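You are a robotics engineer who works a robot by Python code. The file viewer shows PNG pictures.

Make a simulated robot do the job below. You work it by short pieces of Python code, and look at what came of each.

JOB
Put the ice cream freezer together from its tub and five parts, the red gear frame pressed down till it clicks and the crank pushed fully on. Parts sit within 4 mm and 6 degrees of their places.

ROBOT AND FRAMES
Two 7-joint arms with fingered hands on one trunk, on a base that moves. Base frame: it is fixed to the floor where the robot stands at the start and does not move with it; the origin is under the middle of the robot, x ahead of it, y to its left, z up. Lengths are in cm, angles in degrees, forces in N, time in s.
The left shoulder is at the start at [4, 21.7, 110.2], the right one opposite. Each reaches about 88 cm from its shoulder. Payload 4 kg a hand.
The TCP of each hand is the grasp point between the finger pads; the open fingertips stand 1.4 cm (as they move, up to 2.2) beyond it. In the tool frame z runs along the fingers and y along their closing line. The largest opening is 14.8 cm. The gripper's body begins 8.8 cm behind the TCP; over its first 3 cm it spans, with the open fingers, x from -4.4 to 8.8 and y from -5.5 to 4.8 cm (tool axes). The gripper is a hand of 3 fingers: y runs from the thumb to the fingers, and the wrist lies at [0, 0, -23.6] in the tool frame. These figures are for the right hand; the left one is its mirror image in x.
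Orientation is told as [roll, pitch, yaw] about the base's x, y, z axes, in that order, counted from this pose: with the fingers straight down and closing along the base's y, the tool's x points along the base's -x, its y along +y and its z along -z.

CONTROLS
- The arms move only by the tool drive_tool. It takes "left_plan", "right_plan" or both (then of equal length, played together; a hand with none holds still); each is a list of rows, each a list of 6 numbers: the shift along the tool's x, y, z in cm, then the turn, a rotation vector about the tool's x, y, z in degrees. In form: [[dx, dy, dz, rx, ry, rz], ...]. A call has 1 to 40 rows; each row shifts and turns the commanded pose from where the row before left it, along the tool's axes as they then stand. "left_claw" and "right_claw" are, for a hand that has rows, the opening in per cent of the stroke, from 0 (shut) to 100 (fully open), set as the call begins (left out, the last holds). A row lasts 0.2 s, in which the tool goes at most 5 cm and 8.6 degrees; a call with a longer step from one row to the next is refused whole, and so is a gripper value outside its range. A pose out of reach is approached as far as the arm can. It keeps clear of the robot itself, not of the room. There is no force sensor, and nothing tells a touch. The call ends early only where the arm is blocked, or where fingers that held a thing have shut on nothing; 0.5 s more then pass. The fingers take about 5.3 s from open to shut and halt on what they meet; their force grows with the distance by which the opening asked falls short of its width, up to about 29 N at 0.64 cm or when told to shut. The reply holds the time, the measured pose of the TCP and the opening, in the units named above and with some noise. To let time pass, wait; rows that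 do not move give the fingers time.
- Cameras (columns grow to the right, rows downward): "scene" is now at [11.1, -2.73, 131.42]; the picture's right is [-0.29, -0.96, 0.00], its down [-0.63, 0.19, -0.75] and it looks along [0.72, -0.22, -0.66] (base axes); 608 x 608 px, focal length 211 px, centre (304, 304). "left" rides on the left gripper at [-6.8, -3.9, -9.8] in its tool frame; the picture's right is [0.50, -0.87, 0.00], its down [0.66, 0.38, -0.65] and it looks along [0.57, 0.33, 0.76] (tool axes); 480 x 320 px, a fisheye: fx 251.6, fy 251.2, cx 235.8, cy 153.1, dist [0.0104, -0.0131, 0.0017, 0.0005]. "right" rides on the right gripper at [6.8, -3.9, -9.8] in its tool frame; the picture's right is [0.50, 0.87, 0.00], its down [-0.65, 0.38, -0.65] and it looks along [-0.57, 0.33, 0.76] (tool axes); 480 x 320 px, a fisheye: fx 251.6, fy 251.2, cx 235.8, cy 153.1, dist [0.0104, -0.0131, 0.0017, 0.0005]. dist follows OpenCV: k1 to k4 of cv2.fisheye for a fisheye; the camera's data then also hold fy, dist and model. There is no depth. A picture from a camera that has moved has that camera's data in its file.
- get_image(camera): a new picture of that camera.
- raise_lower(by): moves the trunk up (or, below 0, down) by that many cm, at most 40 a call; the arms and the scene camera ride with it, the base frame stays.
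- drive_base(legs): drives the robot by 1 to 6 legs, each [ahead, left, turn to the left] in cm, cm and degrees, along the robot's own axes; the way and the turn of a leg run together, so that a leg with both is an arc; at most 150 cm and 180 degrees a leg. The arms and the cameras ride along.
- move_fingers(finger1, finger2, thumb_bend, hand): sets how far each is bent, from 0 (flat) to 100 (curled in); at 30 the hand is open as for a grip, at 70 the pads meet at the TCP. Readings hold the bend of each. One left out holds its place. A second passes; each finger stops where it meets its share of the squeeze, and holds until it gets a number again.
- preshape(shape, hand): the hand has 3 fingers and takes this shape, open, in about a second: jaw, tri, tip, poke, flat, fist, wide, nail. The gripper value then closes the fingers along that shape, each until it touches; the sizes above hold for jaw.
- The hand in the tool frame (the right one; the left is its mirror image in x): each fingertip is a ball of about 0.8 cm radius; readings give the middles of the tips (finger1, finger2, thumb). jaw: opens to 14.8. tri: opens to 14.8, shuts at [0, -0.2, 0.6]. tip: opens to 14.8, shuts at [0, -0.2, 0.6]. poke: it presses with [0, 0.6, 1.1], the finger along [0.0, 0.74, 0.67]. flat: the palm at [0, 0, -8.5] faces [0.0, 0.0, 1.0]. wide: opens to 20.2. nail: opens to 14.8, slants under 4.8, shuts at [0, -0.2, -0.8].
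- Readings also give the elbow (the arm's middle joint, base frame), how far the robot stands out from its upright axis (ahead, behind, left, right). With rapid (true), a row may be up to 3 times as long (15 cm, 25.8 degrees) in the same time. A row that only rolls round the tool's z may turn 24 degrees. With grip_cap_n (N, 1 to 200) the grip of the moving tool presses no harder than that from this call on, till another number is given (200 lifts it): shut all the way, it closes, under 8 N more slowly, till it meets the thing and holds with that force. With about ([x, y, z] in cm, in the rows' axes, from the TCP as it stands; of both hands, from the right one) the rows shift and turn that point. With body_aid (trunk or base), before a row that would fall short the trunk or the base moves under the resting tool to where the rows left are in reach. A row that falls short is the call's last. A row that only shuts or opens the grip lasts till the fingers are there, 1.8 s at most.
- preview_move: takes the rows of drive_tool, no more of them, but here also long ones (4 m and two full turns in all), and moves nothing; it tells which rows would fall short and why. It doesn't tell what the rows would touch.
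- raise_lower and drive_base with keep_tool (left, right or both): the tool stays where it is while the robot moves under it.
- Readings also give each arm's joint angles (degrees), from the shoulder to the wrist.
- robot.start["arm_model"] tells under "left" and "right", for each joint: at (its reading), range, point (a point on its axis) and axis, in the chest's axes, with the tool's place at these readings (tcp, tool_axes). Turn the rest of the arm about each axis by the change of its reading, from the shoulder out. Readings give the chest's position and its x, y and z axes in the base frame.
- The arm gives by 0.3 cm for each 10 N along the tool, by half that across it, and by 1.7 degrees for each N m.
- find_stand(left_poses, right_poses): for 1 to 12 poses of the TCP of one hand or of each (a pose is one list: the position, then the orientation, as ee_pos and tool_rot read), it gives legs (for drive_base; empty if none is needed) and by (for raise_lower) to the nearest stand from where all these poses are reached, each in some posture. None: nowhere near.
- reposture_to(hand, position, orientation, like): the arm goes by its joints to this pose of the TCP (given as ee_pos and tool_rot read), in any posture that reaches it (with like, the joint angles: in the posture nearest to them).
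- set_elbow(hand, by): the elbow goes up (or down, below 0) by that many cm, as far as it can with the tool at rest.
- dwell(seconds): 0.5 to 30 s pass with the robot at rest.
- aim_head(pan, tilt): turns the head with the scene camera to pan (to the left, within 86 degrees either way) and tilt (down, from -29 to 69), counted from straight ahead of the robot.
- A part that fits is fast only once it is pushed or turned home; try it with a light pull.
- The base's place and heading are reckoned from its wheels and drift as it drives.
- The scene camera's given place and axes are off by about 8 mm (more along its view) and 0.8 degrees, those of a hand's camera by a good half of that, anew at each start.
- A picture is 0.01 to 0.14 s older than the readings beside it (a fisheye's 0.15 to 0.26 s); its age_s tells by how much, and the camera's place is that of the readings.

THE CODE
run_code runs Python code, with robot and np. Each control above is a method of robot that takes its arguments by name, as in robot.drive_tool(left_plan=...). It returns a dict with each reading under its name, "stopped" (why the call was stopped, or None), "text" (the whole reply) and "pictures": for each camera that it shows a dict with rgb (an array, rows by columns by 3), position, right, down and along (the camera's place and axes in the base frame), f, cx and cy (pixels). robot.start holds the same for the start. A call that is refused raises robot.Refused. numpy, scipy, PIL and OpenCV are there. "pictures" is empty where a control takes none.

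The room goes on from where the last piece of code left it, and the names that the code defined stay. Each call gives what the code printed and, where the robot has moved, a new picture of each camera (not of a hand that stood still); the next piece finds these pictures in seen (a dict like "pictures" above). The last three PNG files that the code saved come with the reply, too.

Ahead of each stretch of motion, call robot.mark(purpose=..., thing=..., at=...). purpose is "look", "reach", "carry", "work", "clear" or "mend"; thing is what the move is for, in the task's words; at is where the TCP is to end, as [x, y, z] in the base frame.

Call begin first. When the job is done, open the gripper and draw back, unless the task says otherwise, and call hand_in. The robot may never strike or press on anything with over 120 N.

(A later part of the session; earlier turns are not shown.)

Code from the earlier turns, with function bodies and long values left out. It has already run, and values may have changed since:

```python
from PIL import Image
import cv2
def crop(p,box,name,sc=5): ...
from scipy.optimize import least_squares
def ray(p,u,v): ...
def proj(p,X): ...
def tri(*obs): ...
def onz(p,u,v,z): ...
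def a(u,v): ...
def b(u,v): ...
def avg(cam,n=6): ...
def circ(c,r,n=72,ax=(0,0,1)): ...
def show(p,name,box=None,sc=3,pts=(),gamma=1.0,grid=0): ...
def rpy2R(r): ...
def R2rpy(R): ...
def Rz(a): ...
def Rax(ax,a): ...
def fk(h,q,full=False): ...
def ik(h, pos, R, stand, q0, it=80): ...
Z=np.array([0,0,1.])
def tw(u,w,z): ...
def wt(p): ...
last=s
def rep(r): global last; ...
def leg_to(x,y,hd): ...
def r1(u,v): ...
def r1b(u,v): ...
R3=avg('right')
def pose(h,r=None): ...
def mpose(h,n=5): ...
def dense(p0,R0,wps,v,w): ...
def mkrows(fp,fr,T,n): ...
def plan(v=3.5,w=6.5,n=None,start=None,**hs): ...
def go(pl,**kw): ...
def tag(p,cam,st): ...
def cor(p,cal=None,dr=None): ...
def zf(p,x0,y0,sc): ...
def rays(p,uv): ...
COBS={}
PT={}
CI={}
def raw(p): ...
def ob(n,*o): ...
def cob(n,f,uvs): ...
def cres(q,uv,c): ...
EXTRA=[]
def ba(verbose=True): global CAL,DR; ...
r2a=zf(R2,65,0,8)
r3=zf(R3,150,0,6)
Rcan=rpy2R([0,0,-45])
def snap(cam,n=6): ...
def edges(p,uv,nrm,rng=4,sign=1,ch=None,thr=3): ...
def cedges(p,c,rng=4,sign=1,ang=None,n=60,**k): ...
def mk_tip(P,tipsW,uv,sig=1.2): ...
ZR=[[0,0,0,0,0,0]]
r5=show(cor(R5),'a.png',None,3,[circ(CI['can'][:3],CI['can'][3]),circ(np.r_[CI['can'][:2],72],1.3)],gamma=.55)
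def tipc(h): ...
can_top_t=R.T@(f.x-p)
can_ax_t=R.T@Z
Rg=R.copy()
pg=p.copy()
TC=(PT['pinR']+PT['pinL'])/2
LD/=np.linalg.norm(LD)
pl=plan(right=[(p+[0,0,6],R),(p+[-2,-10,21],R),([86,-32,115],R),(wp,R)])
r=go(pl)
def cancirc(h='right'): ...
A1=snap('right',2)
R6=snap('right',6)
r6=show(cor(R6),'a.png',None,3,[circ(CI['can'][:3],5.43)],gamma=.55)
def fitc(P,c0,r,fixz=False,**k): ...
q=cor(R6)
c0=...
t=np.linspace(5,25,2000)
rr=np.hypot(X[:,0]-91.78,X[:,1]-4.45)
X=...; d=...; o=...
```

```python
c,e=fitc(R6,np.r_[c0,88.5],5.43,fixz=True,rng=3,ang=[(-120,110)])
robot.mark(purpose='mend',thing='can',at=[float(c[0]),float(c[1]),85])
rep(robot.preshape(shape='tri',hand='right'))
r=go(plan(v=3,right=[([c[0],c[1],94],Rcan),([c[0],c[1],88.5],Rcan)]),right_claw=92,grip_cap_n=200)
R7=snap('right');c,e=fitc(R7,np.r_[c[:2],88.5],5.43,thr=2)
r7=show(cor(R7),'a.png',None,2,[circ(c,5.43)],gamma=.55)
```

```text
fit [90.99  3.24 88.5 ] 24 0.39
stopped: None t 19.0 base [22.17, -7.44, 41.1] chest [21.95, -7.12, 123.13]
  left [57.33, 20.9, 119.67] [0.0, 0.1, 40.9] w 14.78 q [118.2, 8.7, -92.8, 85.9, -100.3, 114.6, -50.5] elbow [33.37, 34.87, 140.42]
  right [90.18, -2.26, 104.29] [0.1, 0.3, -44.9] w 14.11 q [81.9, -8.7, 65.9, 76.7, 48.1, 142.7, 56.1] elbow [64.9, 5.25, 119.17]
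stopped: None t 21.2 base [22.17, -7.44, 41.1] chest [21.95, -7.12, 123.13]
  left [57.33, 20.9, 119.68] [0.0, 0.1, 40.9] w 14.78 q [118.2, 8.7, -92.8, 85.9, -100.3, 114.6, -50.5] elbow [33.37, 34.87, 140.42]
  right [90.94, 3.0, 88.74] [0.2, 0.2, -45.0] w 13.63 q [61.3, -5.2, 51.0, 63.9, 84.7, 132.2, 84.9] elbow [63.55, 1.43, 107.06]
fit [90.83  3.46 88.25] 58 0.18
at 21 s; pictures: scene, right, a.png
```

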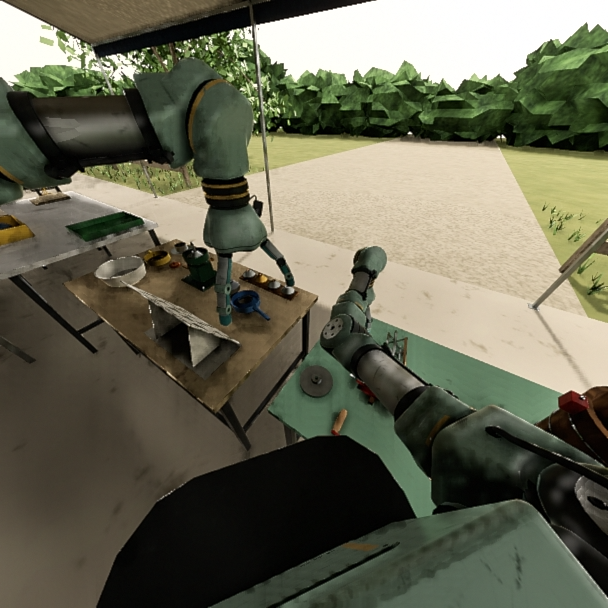

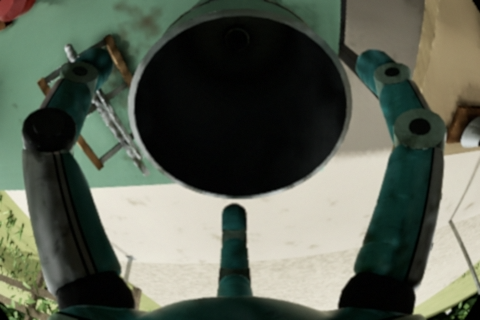

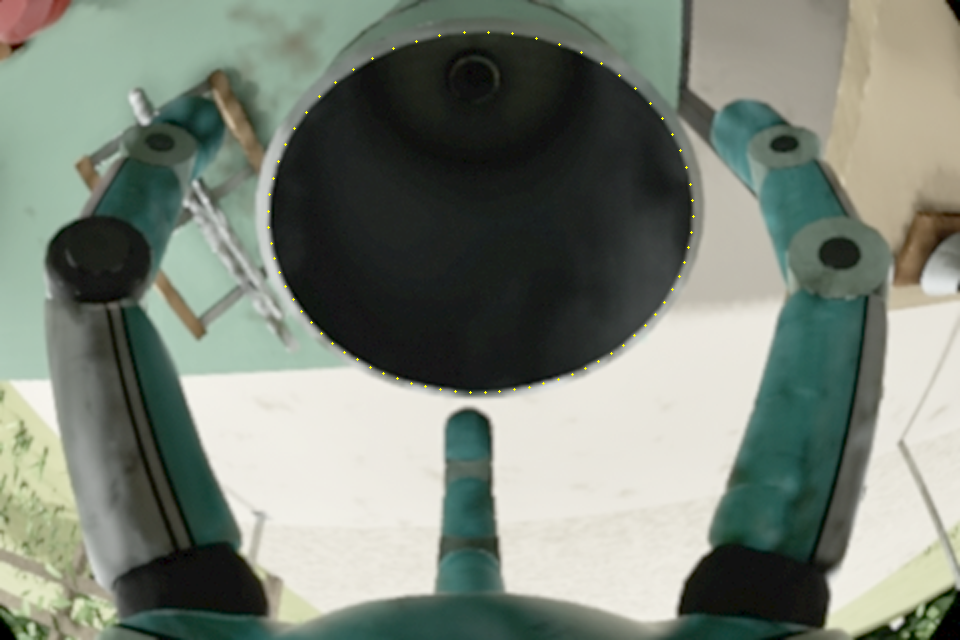

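```python
r=go(plan(v=1.5,right=[([c[0],c[1],84.8],Rcan)]))
r=go(dict(right_plan=ZR),right_claw=70);print(r['right_fingertips'],tipc('right'))
R8=snap('right',3);c8,e=fitc(R8,c,5.43,thr=2)
pg,Rg=pose('right');can_top_t=Rg.T@(c8-pg);can_ax_t=Rg.T@Z;print(can_top_t)
robot.mark(purpose='carry',thing='can',at=[float(TC[0]),float(TC[1]),88])
r=go(plan(v=.4,right=[(pg+[0,0,1.2],Rg)]));print(r['right_fingertips'],tipc('right'))
R9=snap('right',3);p,R=pose('right');c9,e=fitc(R9,p+R@can_top_t,5.43,thr=2,rng=12);print(R.T@(c9-p))
show(cor(R8),'a.png',None,2,gamma=.55)
r9=show(cor(R9),'b.png',None,2,cancirc(),gamma=.55)
```

```text
stopped: None t 22.3 base [22.17, -7.44, 41.1] chest [21.96, -7.12, 123.13]
  left [57.33, 20.89, 119.67] [0.0, 0.1, 40.9] w 14.78 q [118.2, 8.7, -92.8, 85.9, -100.3, 114.6, -50.5] elbow [33.37, 34.87, 140.42]
  right [90.75, 3.97, 84.69] [0.1, 0.3, -44.8] w 13.63 q [58.5, -4.6, 50.5, 59.5, 92.7, 124.5, 93.2] elbow [62.9, 0.7, 105.7]
stopped: None t 23.5 base [22.17, -7.44, 41.1] chest [21.95, -7.14, 123.13]
  left [57.33, 20.87, 119.68] [0.0, 0.1, 40.9] w 14.78 q [118.2, 8.7, -92.8, 85.9, -100.3, 114.7, -50.5] elbow [33.37, 34.87, 140.42]
  right [90.77, 3.93, 84.71] [0.3, 0.2, -44.9] w 11.18 q [58.5, -4.6, 50.6, 59.7, 92.7, 124.4, 93.1] elbow [62.9, 0.7, 105.7]
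[[5.2, 3.04, 0.69], [-5.36, 3.16, 0.63], [0.03, -6.51, 0.75]] [-0.12 -0.26  6.26]
fit [90.69  3.55 88.36] 58 0.26
[-0.19 -0.31 -3.65]
stopped: None t 24.8 base [22.17, -7.44, 41.1] chest [22.0, -7.11, 123.13]
  left [57.37, 20.89, 119.67] [0.0, 0.1, 40.9] w 14.78 q [118.2, 8.7, -92.8, 85.9, -100.3, 114.7, -50.5] elbow [33.32, 35.0, 140.31]
  right [90.87, 3.78, 85.83] [0.0, -0.2, -44.9] w 11.16 q [59.3, -4.9, 50.4, 60.7, 90.4, 126.5, 91.2] elbow [62.73, 0.99, 106.02]
[[5.05, 3.06, 0.8], [-5.51, 3.2, 0.68], [0.03, -6.51, 0.75]] [-0.27 -0.25  6.27]
fit [90.91  3.46 89.53] 60 0.6
[-0.27 -0.2  -3.7 ]
at 25 s; pictures: scene, right, a.png, b.png
```

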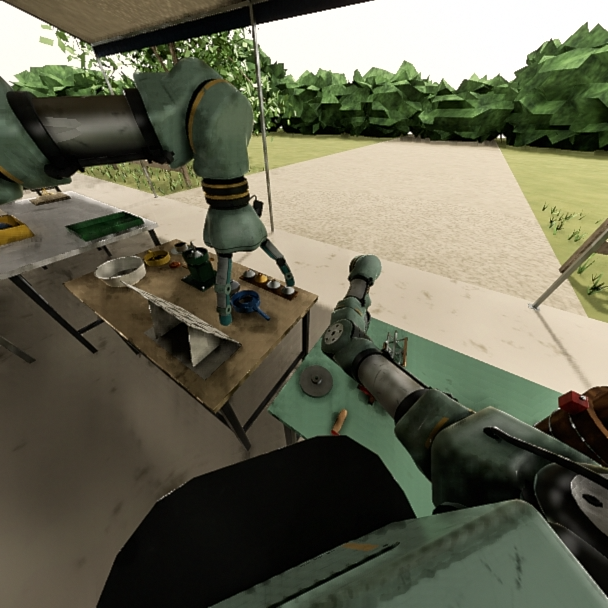

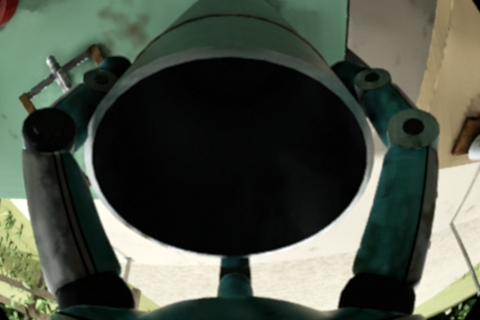

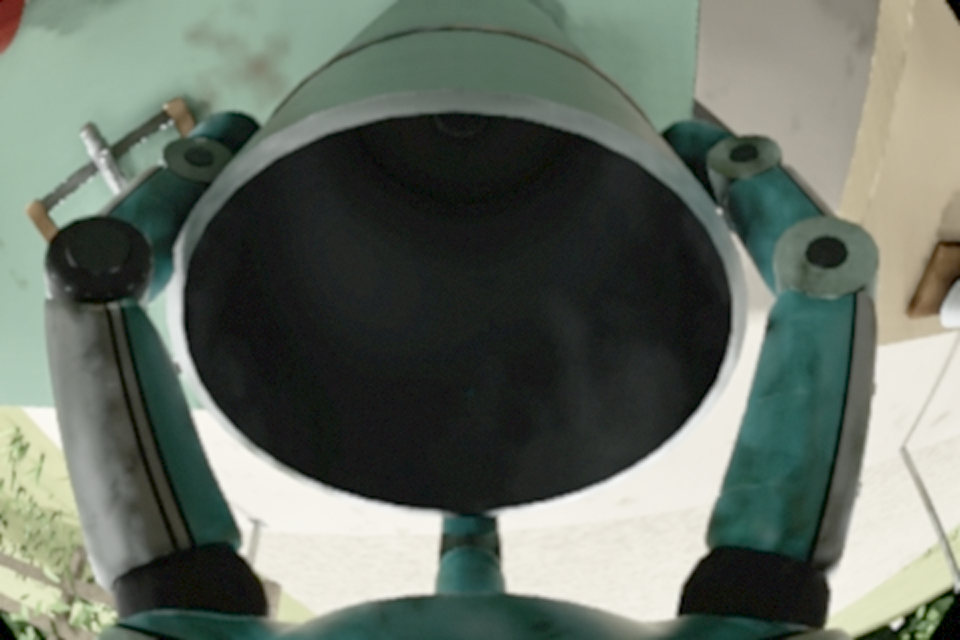

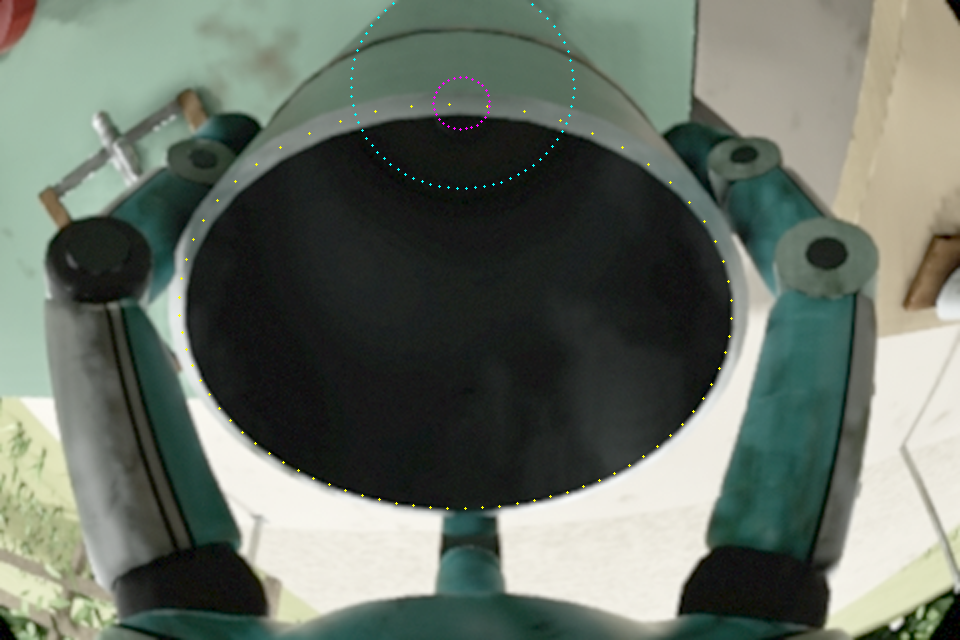

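```python
import time
R10=snap('right',12)
r=rep(robot.dwell(seconds=1));print(r['right_fingertips'],tipc('right'))
R11=snap('right',12)
def enh(p,box,sc,lo,hi,bl=0):
    im=p['rgb'][box[1]:box[3],box[0]:box[2]].astype(np.float32)
    if bl: im=cv2.GaussianBlur(im,(0,0),bl)
    return cv2.resize(np.clip((im-lo)/(hi-lo)*255,0,255).astype(np.uint8),None,fx=sc,fy=sc,interpolation=cv2.INTER_CUBIC)
Image.fromarray(np.vstack([enh(P,(150,0,320,120),4,0,30,.8) for P in (R8,R10,R11)])).save('a.png')
Image.fromarray(np.clip(128+3*(R11['rgb'].astype(float)-R9['rgb']),0,255).astype(np.uint8)).resize((960,640)).save('b.png')
```

```text
stopped: None t 25.8 base [22.17, -7.44, 41.1] chest [22.01, -7.11, 123.13]
  left [57.37, 20.89, 119.66] [0.0, 0.1, 40.9] w 14.78 q [118.2, 8.7, -92.8, 85.9, -100.3, 114.7, -50.5] elbow [32.97, 35.05, 140.28]
  right [90.88, 3.76, 85.83] [0.0, -0.2, -44.9] w 11.15 q [59.3, -4.9, 50.4, 60.7, 90.4, 126.5, 91.3] elbow [62.73, 0.99, 106.02]
[[5.05, 3.06, 0.8], [-5.51, 3.12, 0.72], [0.03, -6.51, 0.75]] [-0.25 -0.26  6.25]
at 26 s; pictures: scene, a.png, b.png
```

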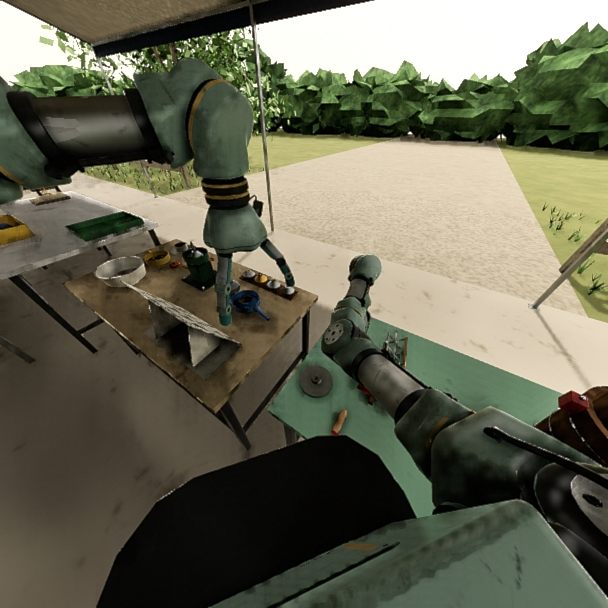

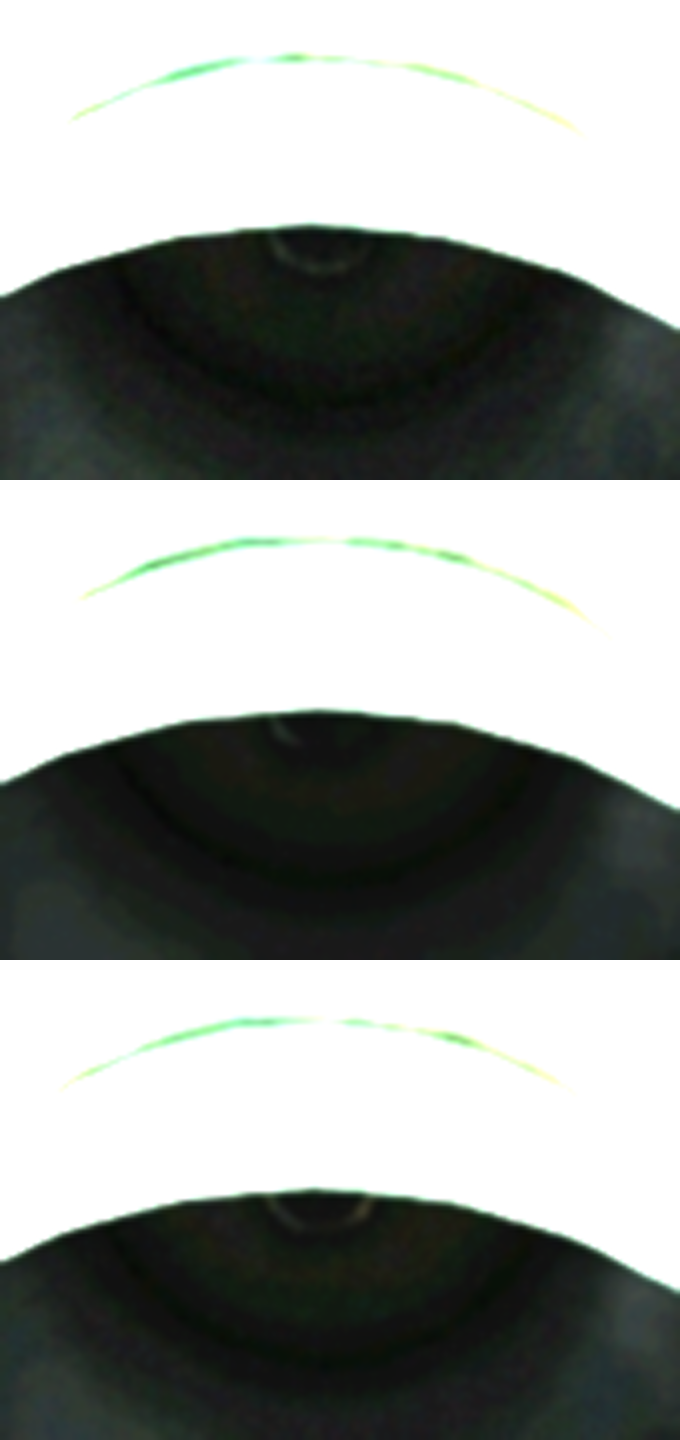

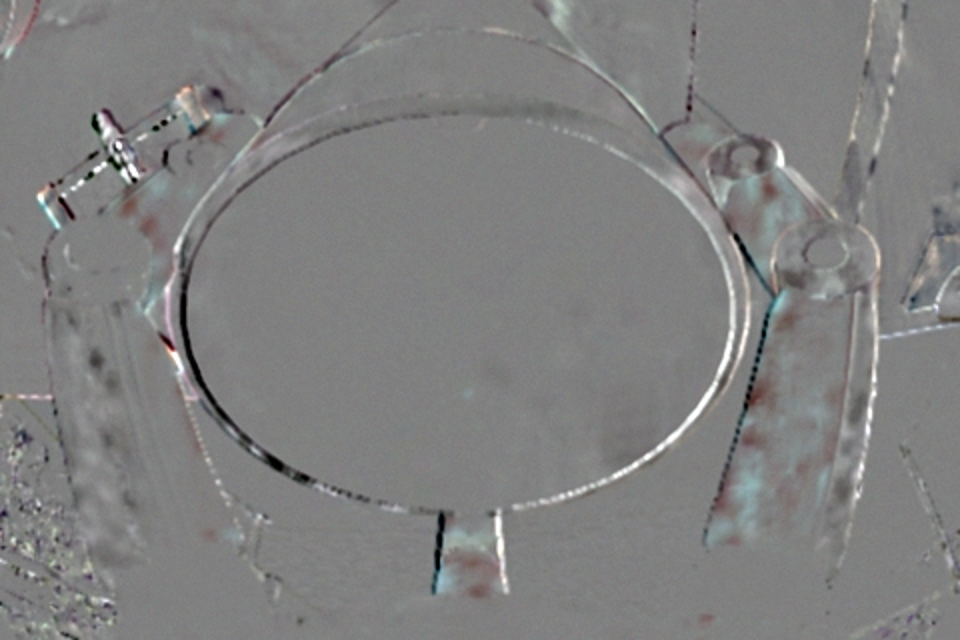

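```python
p,R=pose('right')
wp=np.r_[(TC+13*LD)[:2],113]
pl=plan(v=3,right=[(p+[0,0,6],R),(p+[-2,-10,18],R),([85,-32,112],R),(wp,R)])
r=go(pl);print(r['right_fingertips'],tipc('right'))
R12=snap('right',8);S12=snap('scene')
r12=show(cor(R12),'a.png',None,3,cancirc()+[[PT['pinR'],PT['pinL'],np.r_[TC[:2],72]]],gamma=.55)
```

```text
stopped: None t 31.6 base [22.17, -7.44, 41.1] chest [22.06, -7.14, 123.2]
  left [57.39, 20.76, 119.75] [0.0, 0.1, 40.9] w 14.78 q [118.2, 8.8, -92.8, 85.8, -100.3, 114.6, -50.7] elbow [33.29, 35.06, 140.23]
  right [82.07, -53.08, 112.89] [0.1, -0.1, -44.9] w 11.15 q [108.5, 43.8, 71.4, 74.6, 36.6, 122.3, 12.3] elbow [74.13, -26.37, 132.0]
[[5.18, 2.79, 0.67], [-5.39, 2.99, 0.68], [-0.05, -6.59, 0.58]] [-0.17 -0.38  6.21]
at 32 s; pictures: scene, right, a.png
```

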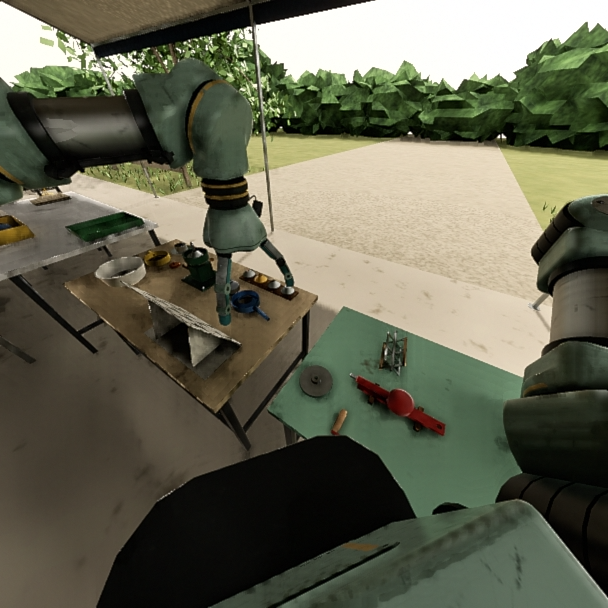

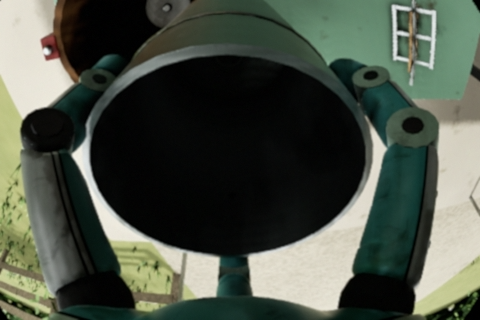

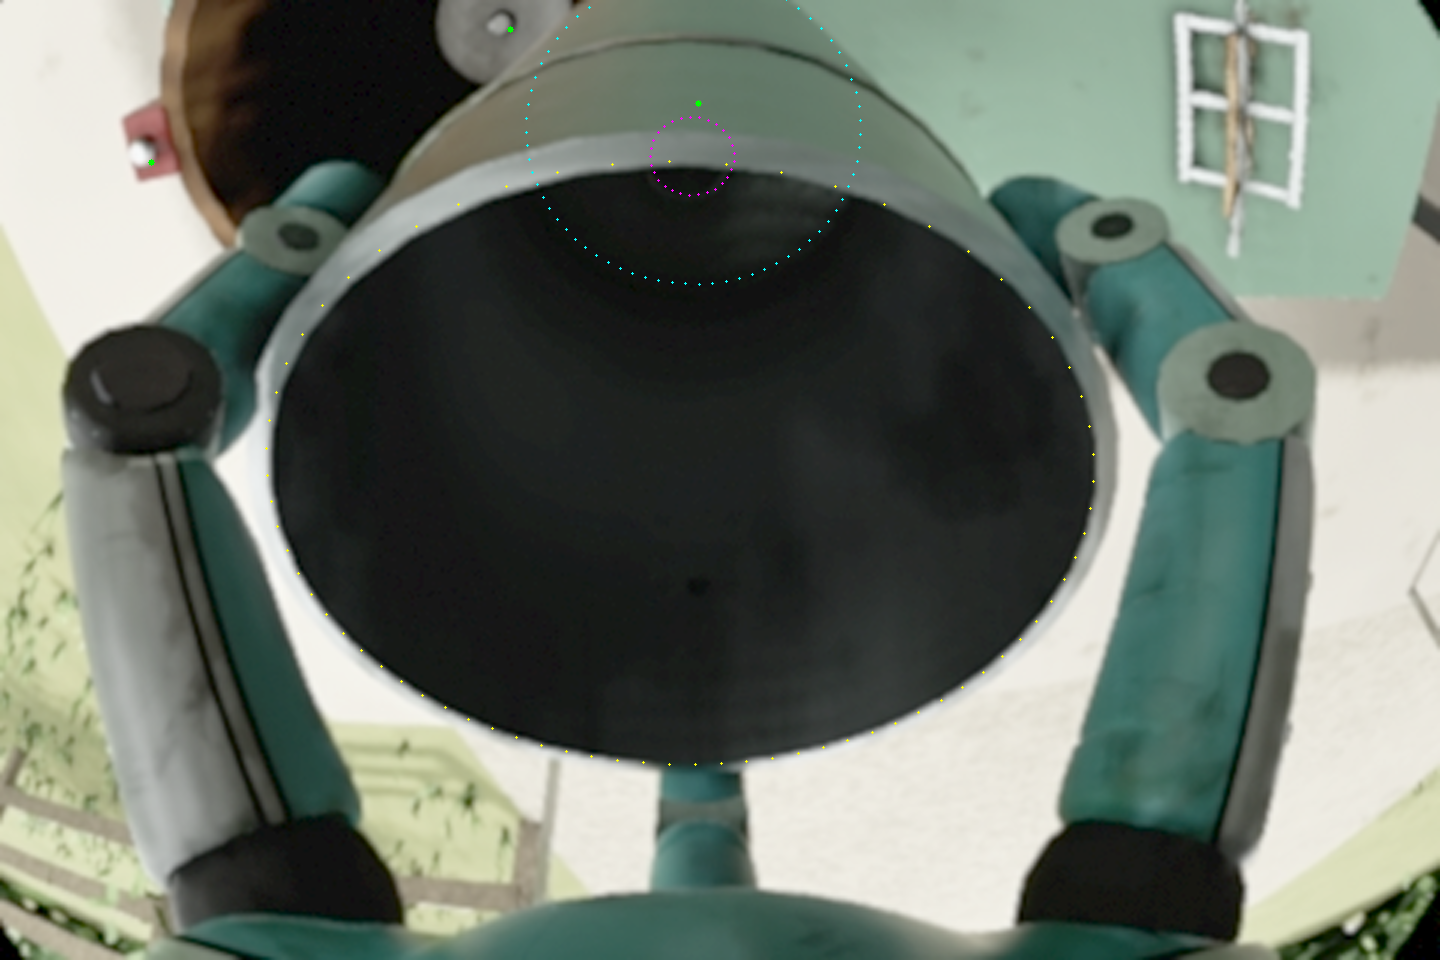

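```python
r12a=show(cor(R12),'a.png',(30,0,200,90),8,gamma=.7,grid=10)
r12b=show(cor(R12),'b.png',(380,0,480,110),8,gamma=.9,grid=10)
R12b=snap('right',16)
Image.fromarray(np.vstack([enh(P,(190,20,280,80),8,0,35,.6) for P in (R7,R8,R12b)])).save('c.png')
```

```text
at 32 s; pictures: a.png, b.png, c.png
```

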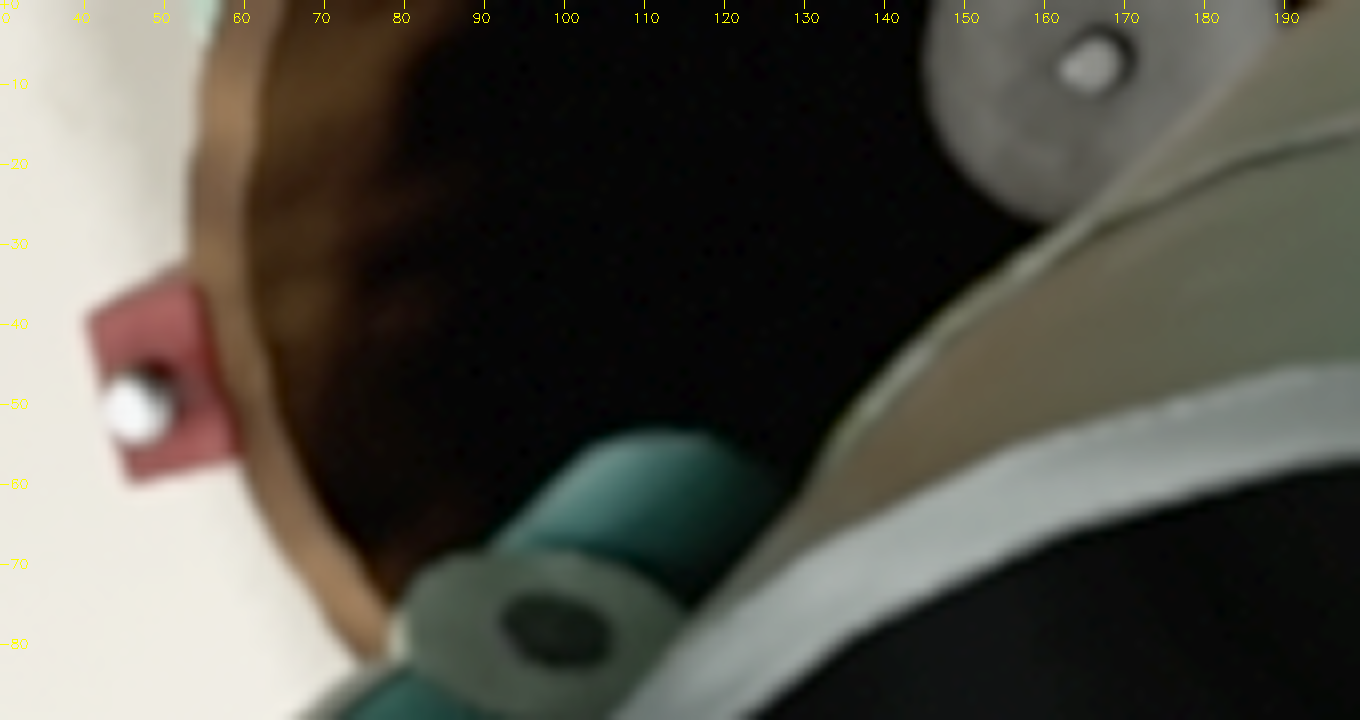

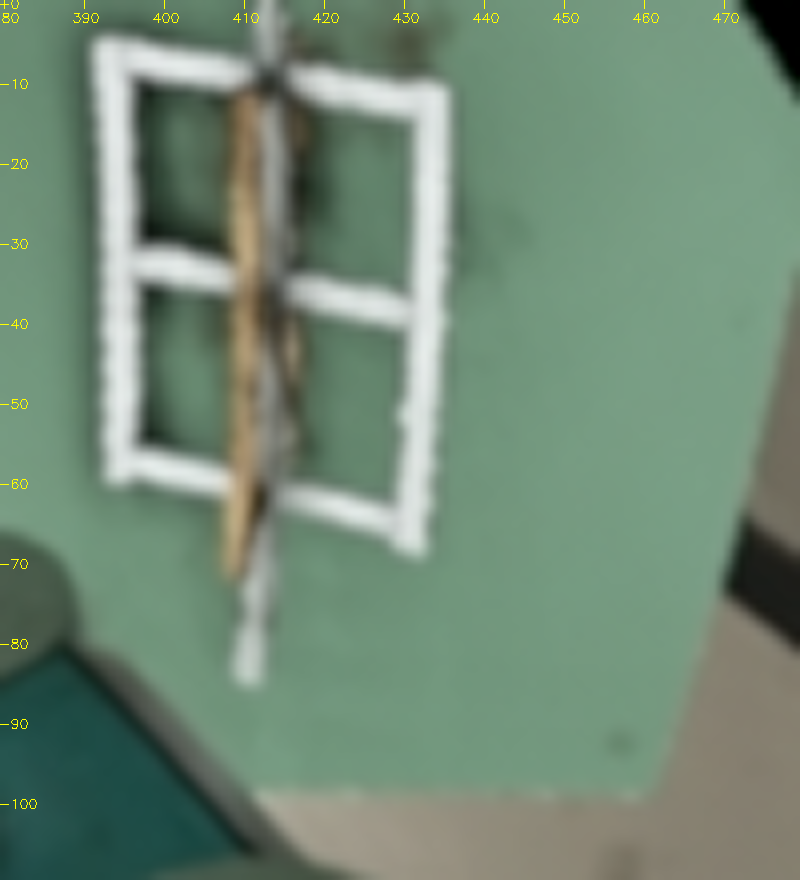

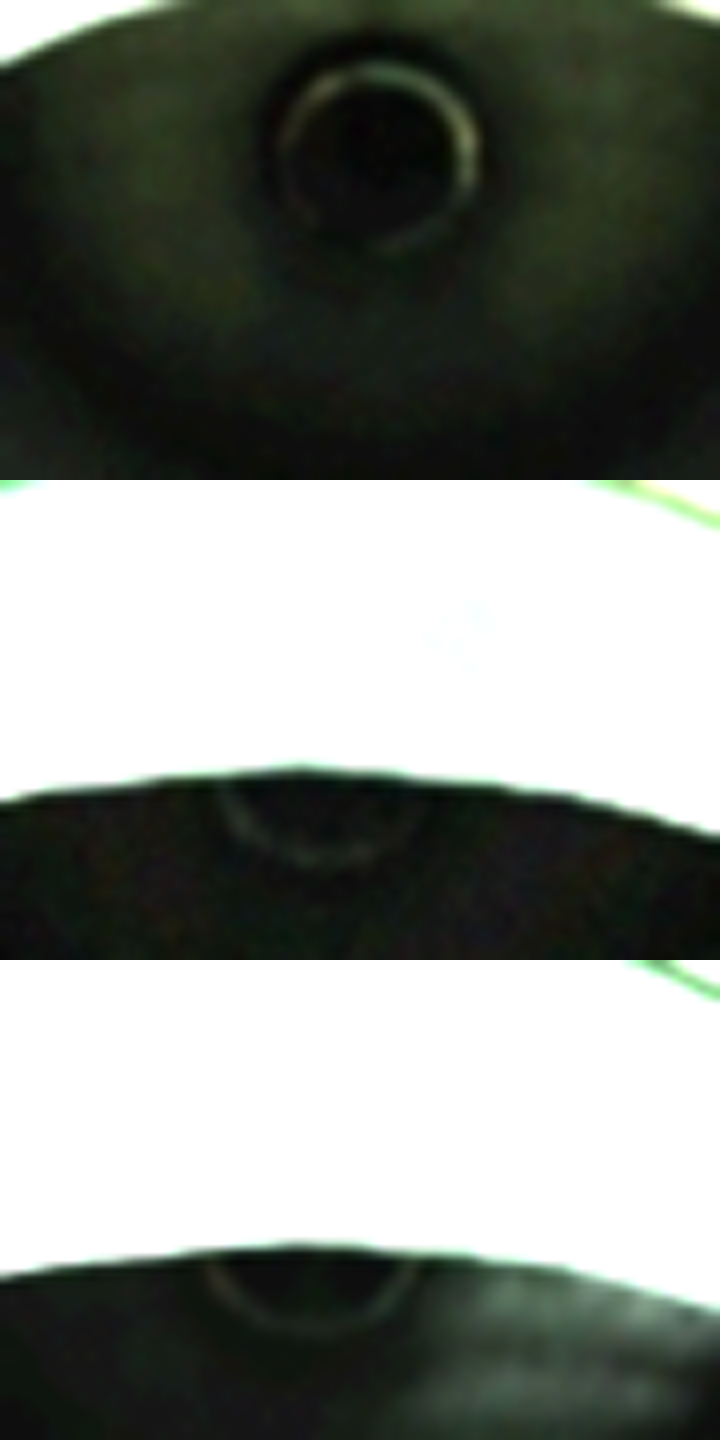

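```python
ob('pinR',r12a(136,412));ob('dtop',r12b(249,685));ob('tcFL',r12b(650,800));ob('d3',r12b(425,555));ob('d4',r12b(233,580));ob('d2',r12b(450,90))
ob('lugR1',r12a(82,316),r2a(146,118));ob('lugR2',r12a(127,490),r2a(64,237),r1(72,598))
CI['plate']=np.array([78.3,-66,72,4.3])
cob('plate',r12a,[(930,5),(922,60),(935,130),(975,187),(1045,223)])
cob('plate',r2a,[(770,168),(705,210),(669,310),(700,405),(820,456),(920,412),(968,335)])
CI['rim']=np.array([78.3,-66,93,10.3])
cob('rim',r12a,[(280,10),(257,110),(248,220),(262,330),(295,470),(345,570)])
cob('rim',r2a,[(205,320),(320,195),(450,130),(600,113),(760,155),(890,235),(990,360),(1035,465)])
EXTRA.append(lambda C,pt,ci,cal:np.r_[((pt['pinR']+pt['pinL'])/2-ci['plate'][:3])[:2]/.04,(ci['rim']-ci['plate'])[:2]/.04,(pt['pinR'][2]-pt['pinL'][2])/.05])
sd=ba();print(sd[3])
```

```text
pinR [ 74.62 -77.82  94.26] [0.6 0.3 0.1]
pinL [ 81.19 -53.75  94.26] [0.5 0.4]
lugRb [ 72.44 -78.47  89.73] [0.2 0.2]
lugLb [ 79.94 -51.96  89.54] [0.3 0.3]
hole [ 71.58 -31.33  72.19] [0.2 0.5 0.2 0.3 0.5]
d1 [ 86.06 -18.33  70.13] [0.2 1.2 0.4 0.8]
d2 [ 85.54 -10.91  77.31] [0.4 0.3 0.3 0.4]
d3 [ 99.85 -10.34  77.13] [0.3 0.4 0.5 0.1]
dtop [105.54 -13.95  73.55] [0.1 1.1 0.8 0.6 0.2 0.9]
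dbot [ 84.12 -14.31  74.23] [1.  0.8 1.  0.4]
tcFL [116.35  12.57  69.4 ] [0.5 0.2 0.8 0.7 0.5]
tcNL [54.52 20.98 69.4 ] [0.5 0.4 0.3 0.1 0.9]
lid [70.65  9.58 72.24] [0.5 1.1 0.5 0.4 0.6]
shaft [75.96 -1.49 74.41] [0.5 0.6 0.4 0.3 0.3]
hend [64.45 -3.08 70.34] [0.4 0.2 0.4 0.3 0.5]
stain [86.25 -6.17 69.96] [0.3 0.7 0.5 0.9 0.2]
d4 [ 99.94 -17.59  77.07] [0.2 0.8 0.2 0.3 0.6]
d5 [ 85.72 -10.88  70.59] [0.  0.3 0.4]
lugR1 [ 72.47 -78.49  93.65] [0.2 0.2]
lugR2 [ 75.77 -79.68  93.38] [0.3 0.5 0.2]
can [91.86  4.26 88.27  5.5 ] [0.48, 0.35, 0.48, 0.29]
plate [ 77.89 -65.78  71.98   4.65] [0.34, 0.34]
rim [ 77.89 -65.78  93.33  10.1 ] [0.57, 0.22]
scene [-0.13  0.68  0.29  0.19  0.51 -0.61] +- [0.37 0.4  0.22 0.27 0.23 0.14]
left [ 0.29 -0.01 -0.72 -0.89 -0.62  0.02] +- [0.15 0.12 0.11 0.18 0.19 0.2 ]
right [-0.04  0.39  0.08 -0.47  0.53 -0.34] +- [0.06 0.06 0.06 0.07 0.08 0.07]
{0: array([-0.28, -0.34,  0.51]), 1: array([-0.05, -0.16,  0.45]), 2: array([0., 0., 0.])}
{'can': array([0.05, 0.04, 0.11, 0.03]), 'plate': array([0.08, 0.09, 0.35, 0.06]), 'rim': array([0.08, 0.09, 0.18, 0.07])}
at 32 s; pictures: none, as the robot has not moved
```

```python
can_top_t=np.array([-.2,-.36,-3.65])
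TC=CI['plate'][:3].copy();off=(Rg@can_top_t)*[1,1,0]
t=np.r_[TC[:2],0]-off
r=go(plan(v=2.5,right=[(t+112*Z+1.0*LD,Rg),(t+106*Z,Rg)]));print(t,r['right_fingertips'],tipc('right'))
R13=snap('right',8)
r13=show(cor(R13),'a.png',(0,0,480,200),3,cancirc()+[[PT['pinR'],PT['pinL']],circ(CI['rim'][:3],CI['rim'][3])],gamma=.55)
```

```text
stopped: None t 34.4 base [22.17, -7.44, 41.1] chest [22.1, -7.14, 123.22]
  left [57.39, 20.74, 119.76] [0.0, 0.1, 40.9] w 14.78 q [118.2, 8.8, -92.9, 85.8, -100.3, 114.6, -50.8] elbow [33.29, 35.06, 140.23]
  right [77.69, -65.29, 106.13] [0.1, 0.1, -45.0] w 11.28 q [108.0, 63.5, 75.3, 58.9, 45.2, 113.6, 15.0] elbow [71.11, -37.97, 128.05]
[ 78.   -65.37   0.  ] [[5.2, 2.83, 0.7], [-5.48, 2.98, 0.66], [0.0, -6.6, 0.74]] [-0.19 -0.35  6.25]
at 34 s; pictures: scene, right, a.png
```

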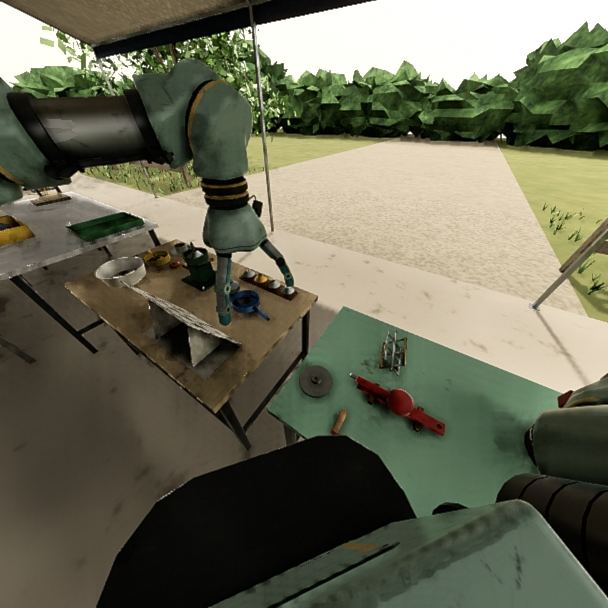

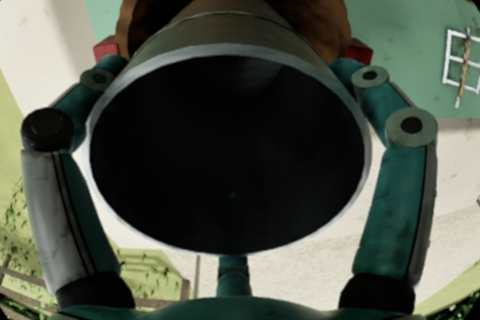

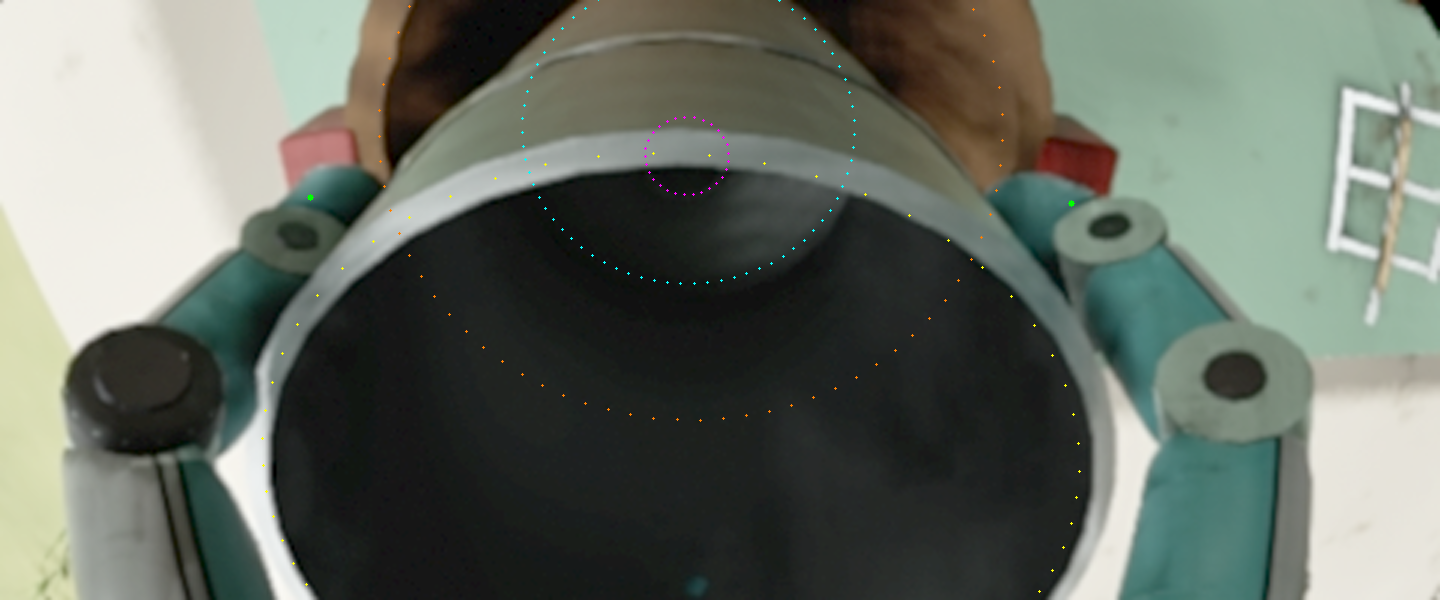

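```python
ob('lugR1',r13(279,142));ob('lugL1',r13(1118,151),r2a(1099,962));ob('dtop',r13(1370,323))
CI['can2']=np.array([90.8,3.5,88.3,5.45]);CI['cup2']=np.array([90.8,3.5,72.5,1.25])
c,e=fitc(R7,CI['can2'],5.45,thr=2);COBS['can2']=[(R7,e)]
def inner_edges(P,c,r,rng):
    # first rise out of the dark, going outward
    Q=dict(P);Q['rgb']=np.minimum(P['rgb'],60)
    return cedges(Q,np.r_[c[:3],r],rng=rng,thr=2)
e=inner_edges(R8,CI['can2'],5.4,12);COBS['can2'].append((R8,e))
cob('cup2',zf(R7,190,20,8),[(283,155),(315,92),(378,68),(445,95),(470,155),(450,215),(385,247),(310,222)])
cob('cup2',zf(R8,190,-40,8),[(226,790),(255,838),(320,860),(380,845)])
EXTRA.append(lambda C,pt,ci,cal:np.r_[(ci['cup2']-ci['can2'])[:2]/.02,(ci['can']-ci['can2'])[2:]/.02])
sd=ba();print(sd[3])
p12,R12R=pose('right',dict(right_ee_pos=[82.07,-53.08,112.89],right_tool_rot=[.1,-.1,-44.9]))
f=zf(R12b,190,-100,8);e=np.array([f(*k)[1:] for k in [(213,1270),(245,1312),(310,1330),(375,1312),(411,1268)]])
zc=CI['cup2'][2]-pg[2]+p12[2]
x=least_squares(lambda x:cres(cor(R12b),e,np.r_[x,zc,CI['cup2'][3]]),p12[:2]).x
print('cup in tool now',R12R.T@(np.r_[x,zc]-p12),'at grasp',Rg.T@(CI['cup2'][:3]-pg),'top',Rg.T@(CI['can2'][:3]-pg))
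```

```text
fit [90.74  3.46 88.25] 58 0.17
pinR [ 74.63 -77.73  94.31] [0.7 0.5 0.1]
pinL [ 81.15 -53.73  94.31] [0.7 0.6]
lugRb [ 72.48 -78.39  89.75] [0.2 0.3]
lugLb [ 79.98 -51.93  89.52] [0.2 0.2]
hole [ 71.6  -31.33  72.2 ] [0.2 0.6 0.2 0.4 0.5]
d1 [ 86.03 -18.37  70.15] [0.2 1.2 0.4 0.9]
d2 [ 85.51 -10.97  77.36] [0.4 0.5 0.4 0.4]
d3 [ 99.8  -10.38  77.16] [0.3 0.4 0.5 0.2]
dtop [105.47 -13.92  73.62] [0.4 0.7 0.9 0.7 0.1 0.9 0.7]
dbot [ 84.11 -14.34  74.2 ] [0.9 0.8 1.1 0.3]
tcFL [116.32  12.56  69.34] [0.6 0.3 0.7 0.8 0.4]
tcNL [54.52 20.88 69.44] [0.5 0.4 0.4 0.1 0.9]
lid [70.64  9.51 72.25] [0.5 1.2 0.5 0.3 0.7]
shaft [75.95 -1.53 74.43] [0.6 0.6 0.4 0.3 0.2]
hend [64.44 -3.14 70.41] [0.4 0.3 0.4 0.3 0.5]
stain [86.23 -6.19 69.92] [0.4 0.7 0.6 0.9 0.2]
d4 [ 99.93 -17.59  77.05] [0.1 0.7 0.2 0.3 0.5]
d5 [ 85.71 -10.89  70.58] [0.1 0.2 0.4]
lugR1 [ 72.48 -78.34  93.76] [0.3 0.1 0.2]
lugR2 [ 75.77 -79.58  93.44] [0.4 0.4 0.2]
lugL1 [ 79.45 -52.12  94.45] [0.2 0.3]
can [91.88  4.22 88.22  5.51] [0.56, 0.35, 0.48, 0.32]
plate [ 77.86 -65.73  72.07   4.64] [0.39, 0.33]
rim [ 77.86 -65.72  93.45  10.05] [0.57, 0.22]
can2 [90.76  3.43 88.21  5.5 ] [0.91, 0.94]
cup2 [90.76  3.41 71.98  1.25] [0.29, 0.25]
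scene [-0.05  0.74  0.4   0.18  0.49 -0.64] +- [0.37 0.4  0.21 0.27 0.23 0.13]
left [ 0.34  0.08 -0.65 -0.81 -0.55  0.08] +- [0.15 0.12 0.11 0.17 0.19 0.2 ]
right [-0.09  0.44  0.11 -0.36  0.58 -0.3 ] +- [0.05 0.05 0.07 0.06 0.07 0.06]
{0: array([-0.16, -0.37,  0.56]), 1: array([ 0.02, -0.1 ,  0.45]), 2: array([0., 0., 0.])}
{'can': array([0.04, 0.04, 0.08, 0.02]), 'plate': array([0.07, 0.08, 0.31, 0.06]), 'rim': array([0.08, 0.08, 0.15, 0.07]), 'can2': array([0.05, 0.04, 0.08, 0.02]), 'cup2': array([0.05, 0.04, 0.17, 0.02])}
cup in tool now [-0.39 -0.55 12.73] at grasp [-0.4  -0.44 12.73] top [-0.34 -0.34 -3.5 ]
at 34 s; pictures: none, as the robot has not moved
```

```python
cup_t=np.array([-.39,-.55,12.73]);can_top_t=np.array([-.37,-.42,-3.5])
TC=CI['plate'][:3].copy();t=(TC-Rg@cup_t)*[1,1,0];print(t)
r=go(plan(v=2.2,right=[(t+97*Z,Rg),(t+89.3*Z,Rg)]));print(r['right_fingertips'],tipc('right'))
p,R=pose('right');print('cup',p+R@cup_t)
R14=snap('right',8)
r14=show(cor(R14),'a.png',None,2,cancirc()+[[PT['pinR'],PT['pinL']],circ(CI['rim'][:3],CI['rim'][3])],gamma=.55)
```

```text
[ 77.96 -65.14   0.  ]
stopped: None t 37.0 base [22.17, -7.44, 41.1] chest [22.09, -7.14, 123.22]
  left [57.39, 20.74, 119.76] [0.0, 0.1, 40.9] w 14.78 q [118.1, 8.8, -92.9, 85.8, -100.3, 114.6, -50.8] elbow [33.29, 35.06, 140.23]
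  right [77.82, -65.12, 89.23] [0.1, 0.2, -45.0] w 11.22 q [84.9, 66.6, 114.4, 56.5, 55.5, 86.4, 28.7] elbow [70.48, -39.4, 120.93]
[[5.2, 2.83, 0.7], [-5.48, 2.98, 0.66], [0.09, -6.68, 0.54]] [-0.19 -0.4   6.28]
cup [ 77.69 -65.74  76.5 ]
at 37 s; pictures: scene, right, a.png
```

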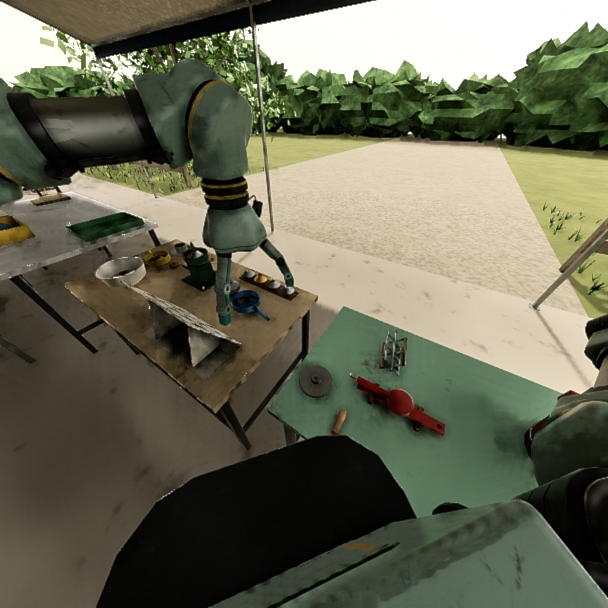

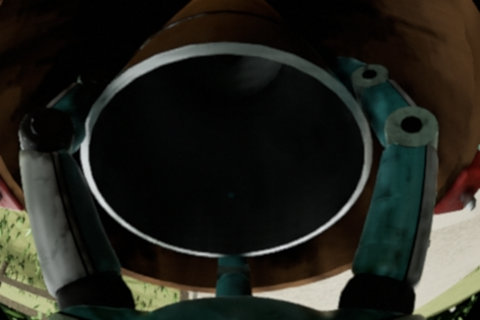

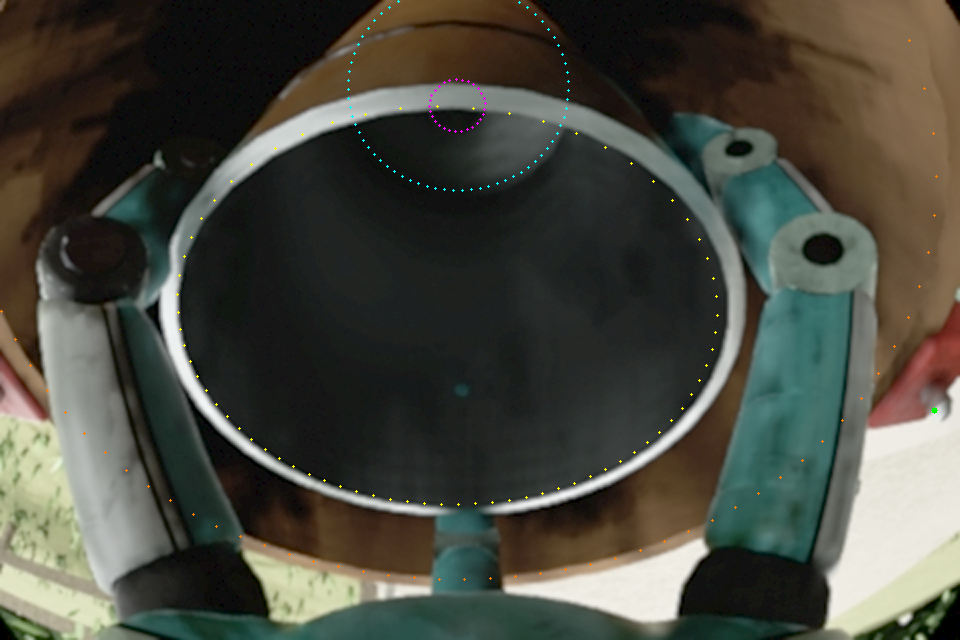

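```python
def rel(h,d,n=None,v=.5,**kw):
    p,R=pose(h);return go(plan(v=v,n=n,**{h:[(p+np.array(d,float),R)]}),**kw)
def inhand():
    P=snap('right',4);p,R=pose('right');c0=p+R@can_top_t;e=inner_edges(P,c0,5.45,12);q=cor(P)
    f=least_squares(lambda x:cres(q,e,np.r_[x,5.5]),c0,loss='soft_l1',f_scale=.5);print('top',f.x,'in tool',R.T@(f.x-p),f.fun.std().round(2),last['right_fingertips']);return P
inhand()
rel('right',[.12,0,-1.6],v=.45)
R15=inhand()
r15=show(cor(R15),'a.png',None,2,cancirc(),gamma=.55)
```

```text
top [ 77.89 -65.6   92.76] in tool [-0.37 -0.29 -3.53] 1.08 [[5.2, 2.83, 0.7], [-5.48, 2.98, 0.66], [0.09, -6.68, 0.54]]
stopped: None t 38.3 base [22.17, -7.44, 41.1] chest [22.1, -7.15, 123.22]
  left [57.39, 20.72, 119.76] [0.0, 0.1, 40.9] w 14.78 q [118.1, 8.8, -92.9, 85.8, -100.3, 114.6, -50.8] elbow [33.29, 35.06, 140.23]
  right [78.12, -65.08, 87.75] [0.1, 0.2, -45.0] w 11.24 q [82.0, 67.2, 118.9, 54.6, 55.5, 84.1, 30.7] elbow [70.46, -39.77, 119.86]
top [ 78.05 -65.49  91.24] in tool [-0.23 -0.34 -3.49] 0.95 [[5.2, 2.83, 0.7], [-5.48, 2.98, 0.66], [0.09, -6.68, 0.54]]
at 38 s; pictures: scene, right, a.png
```

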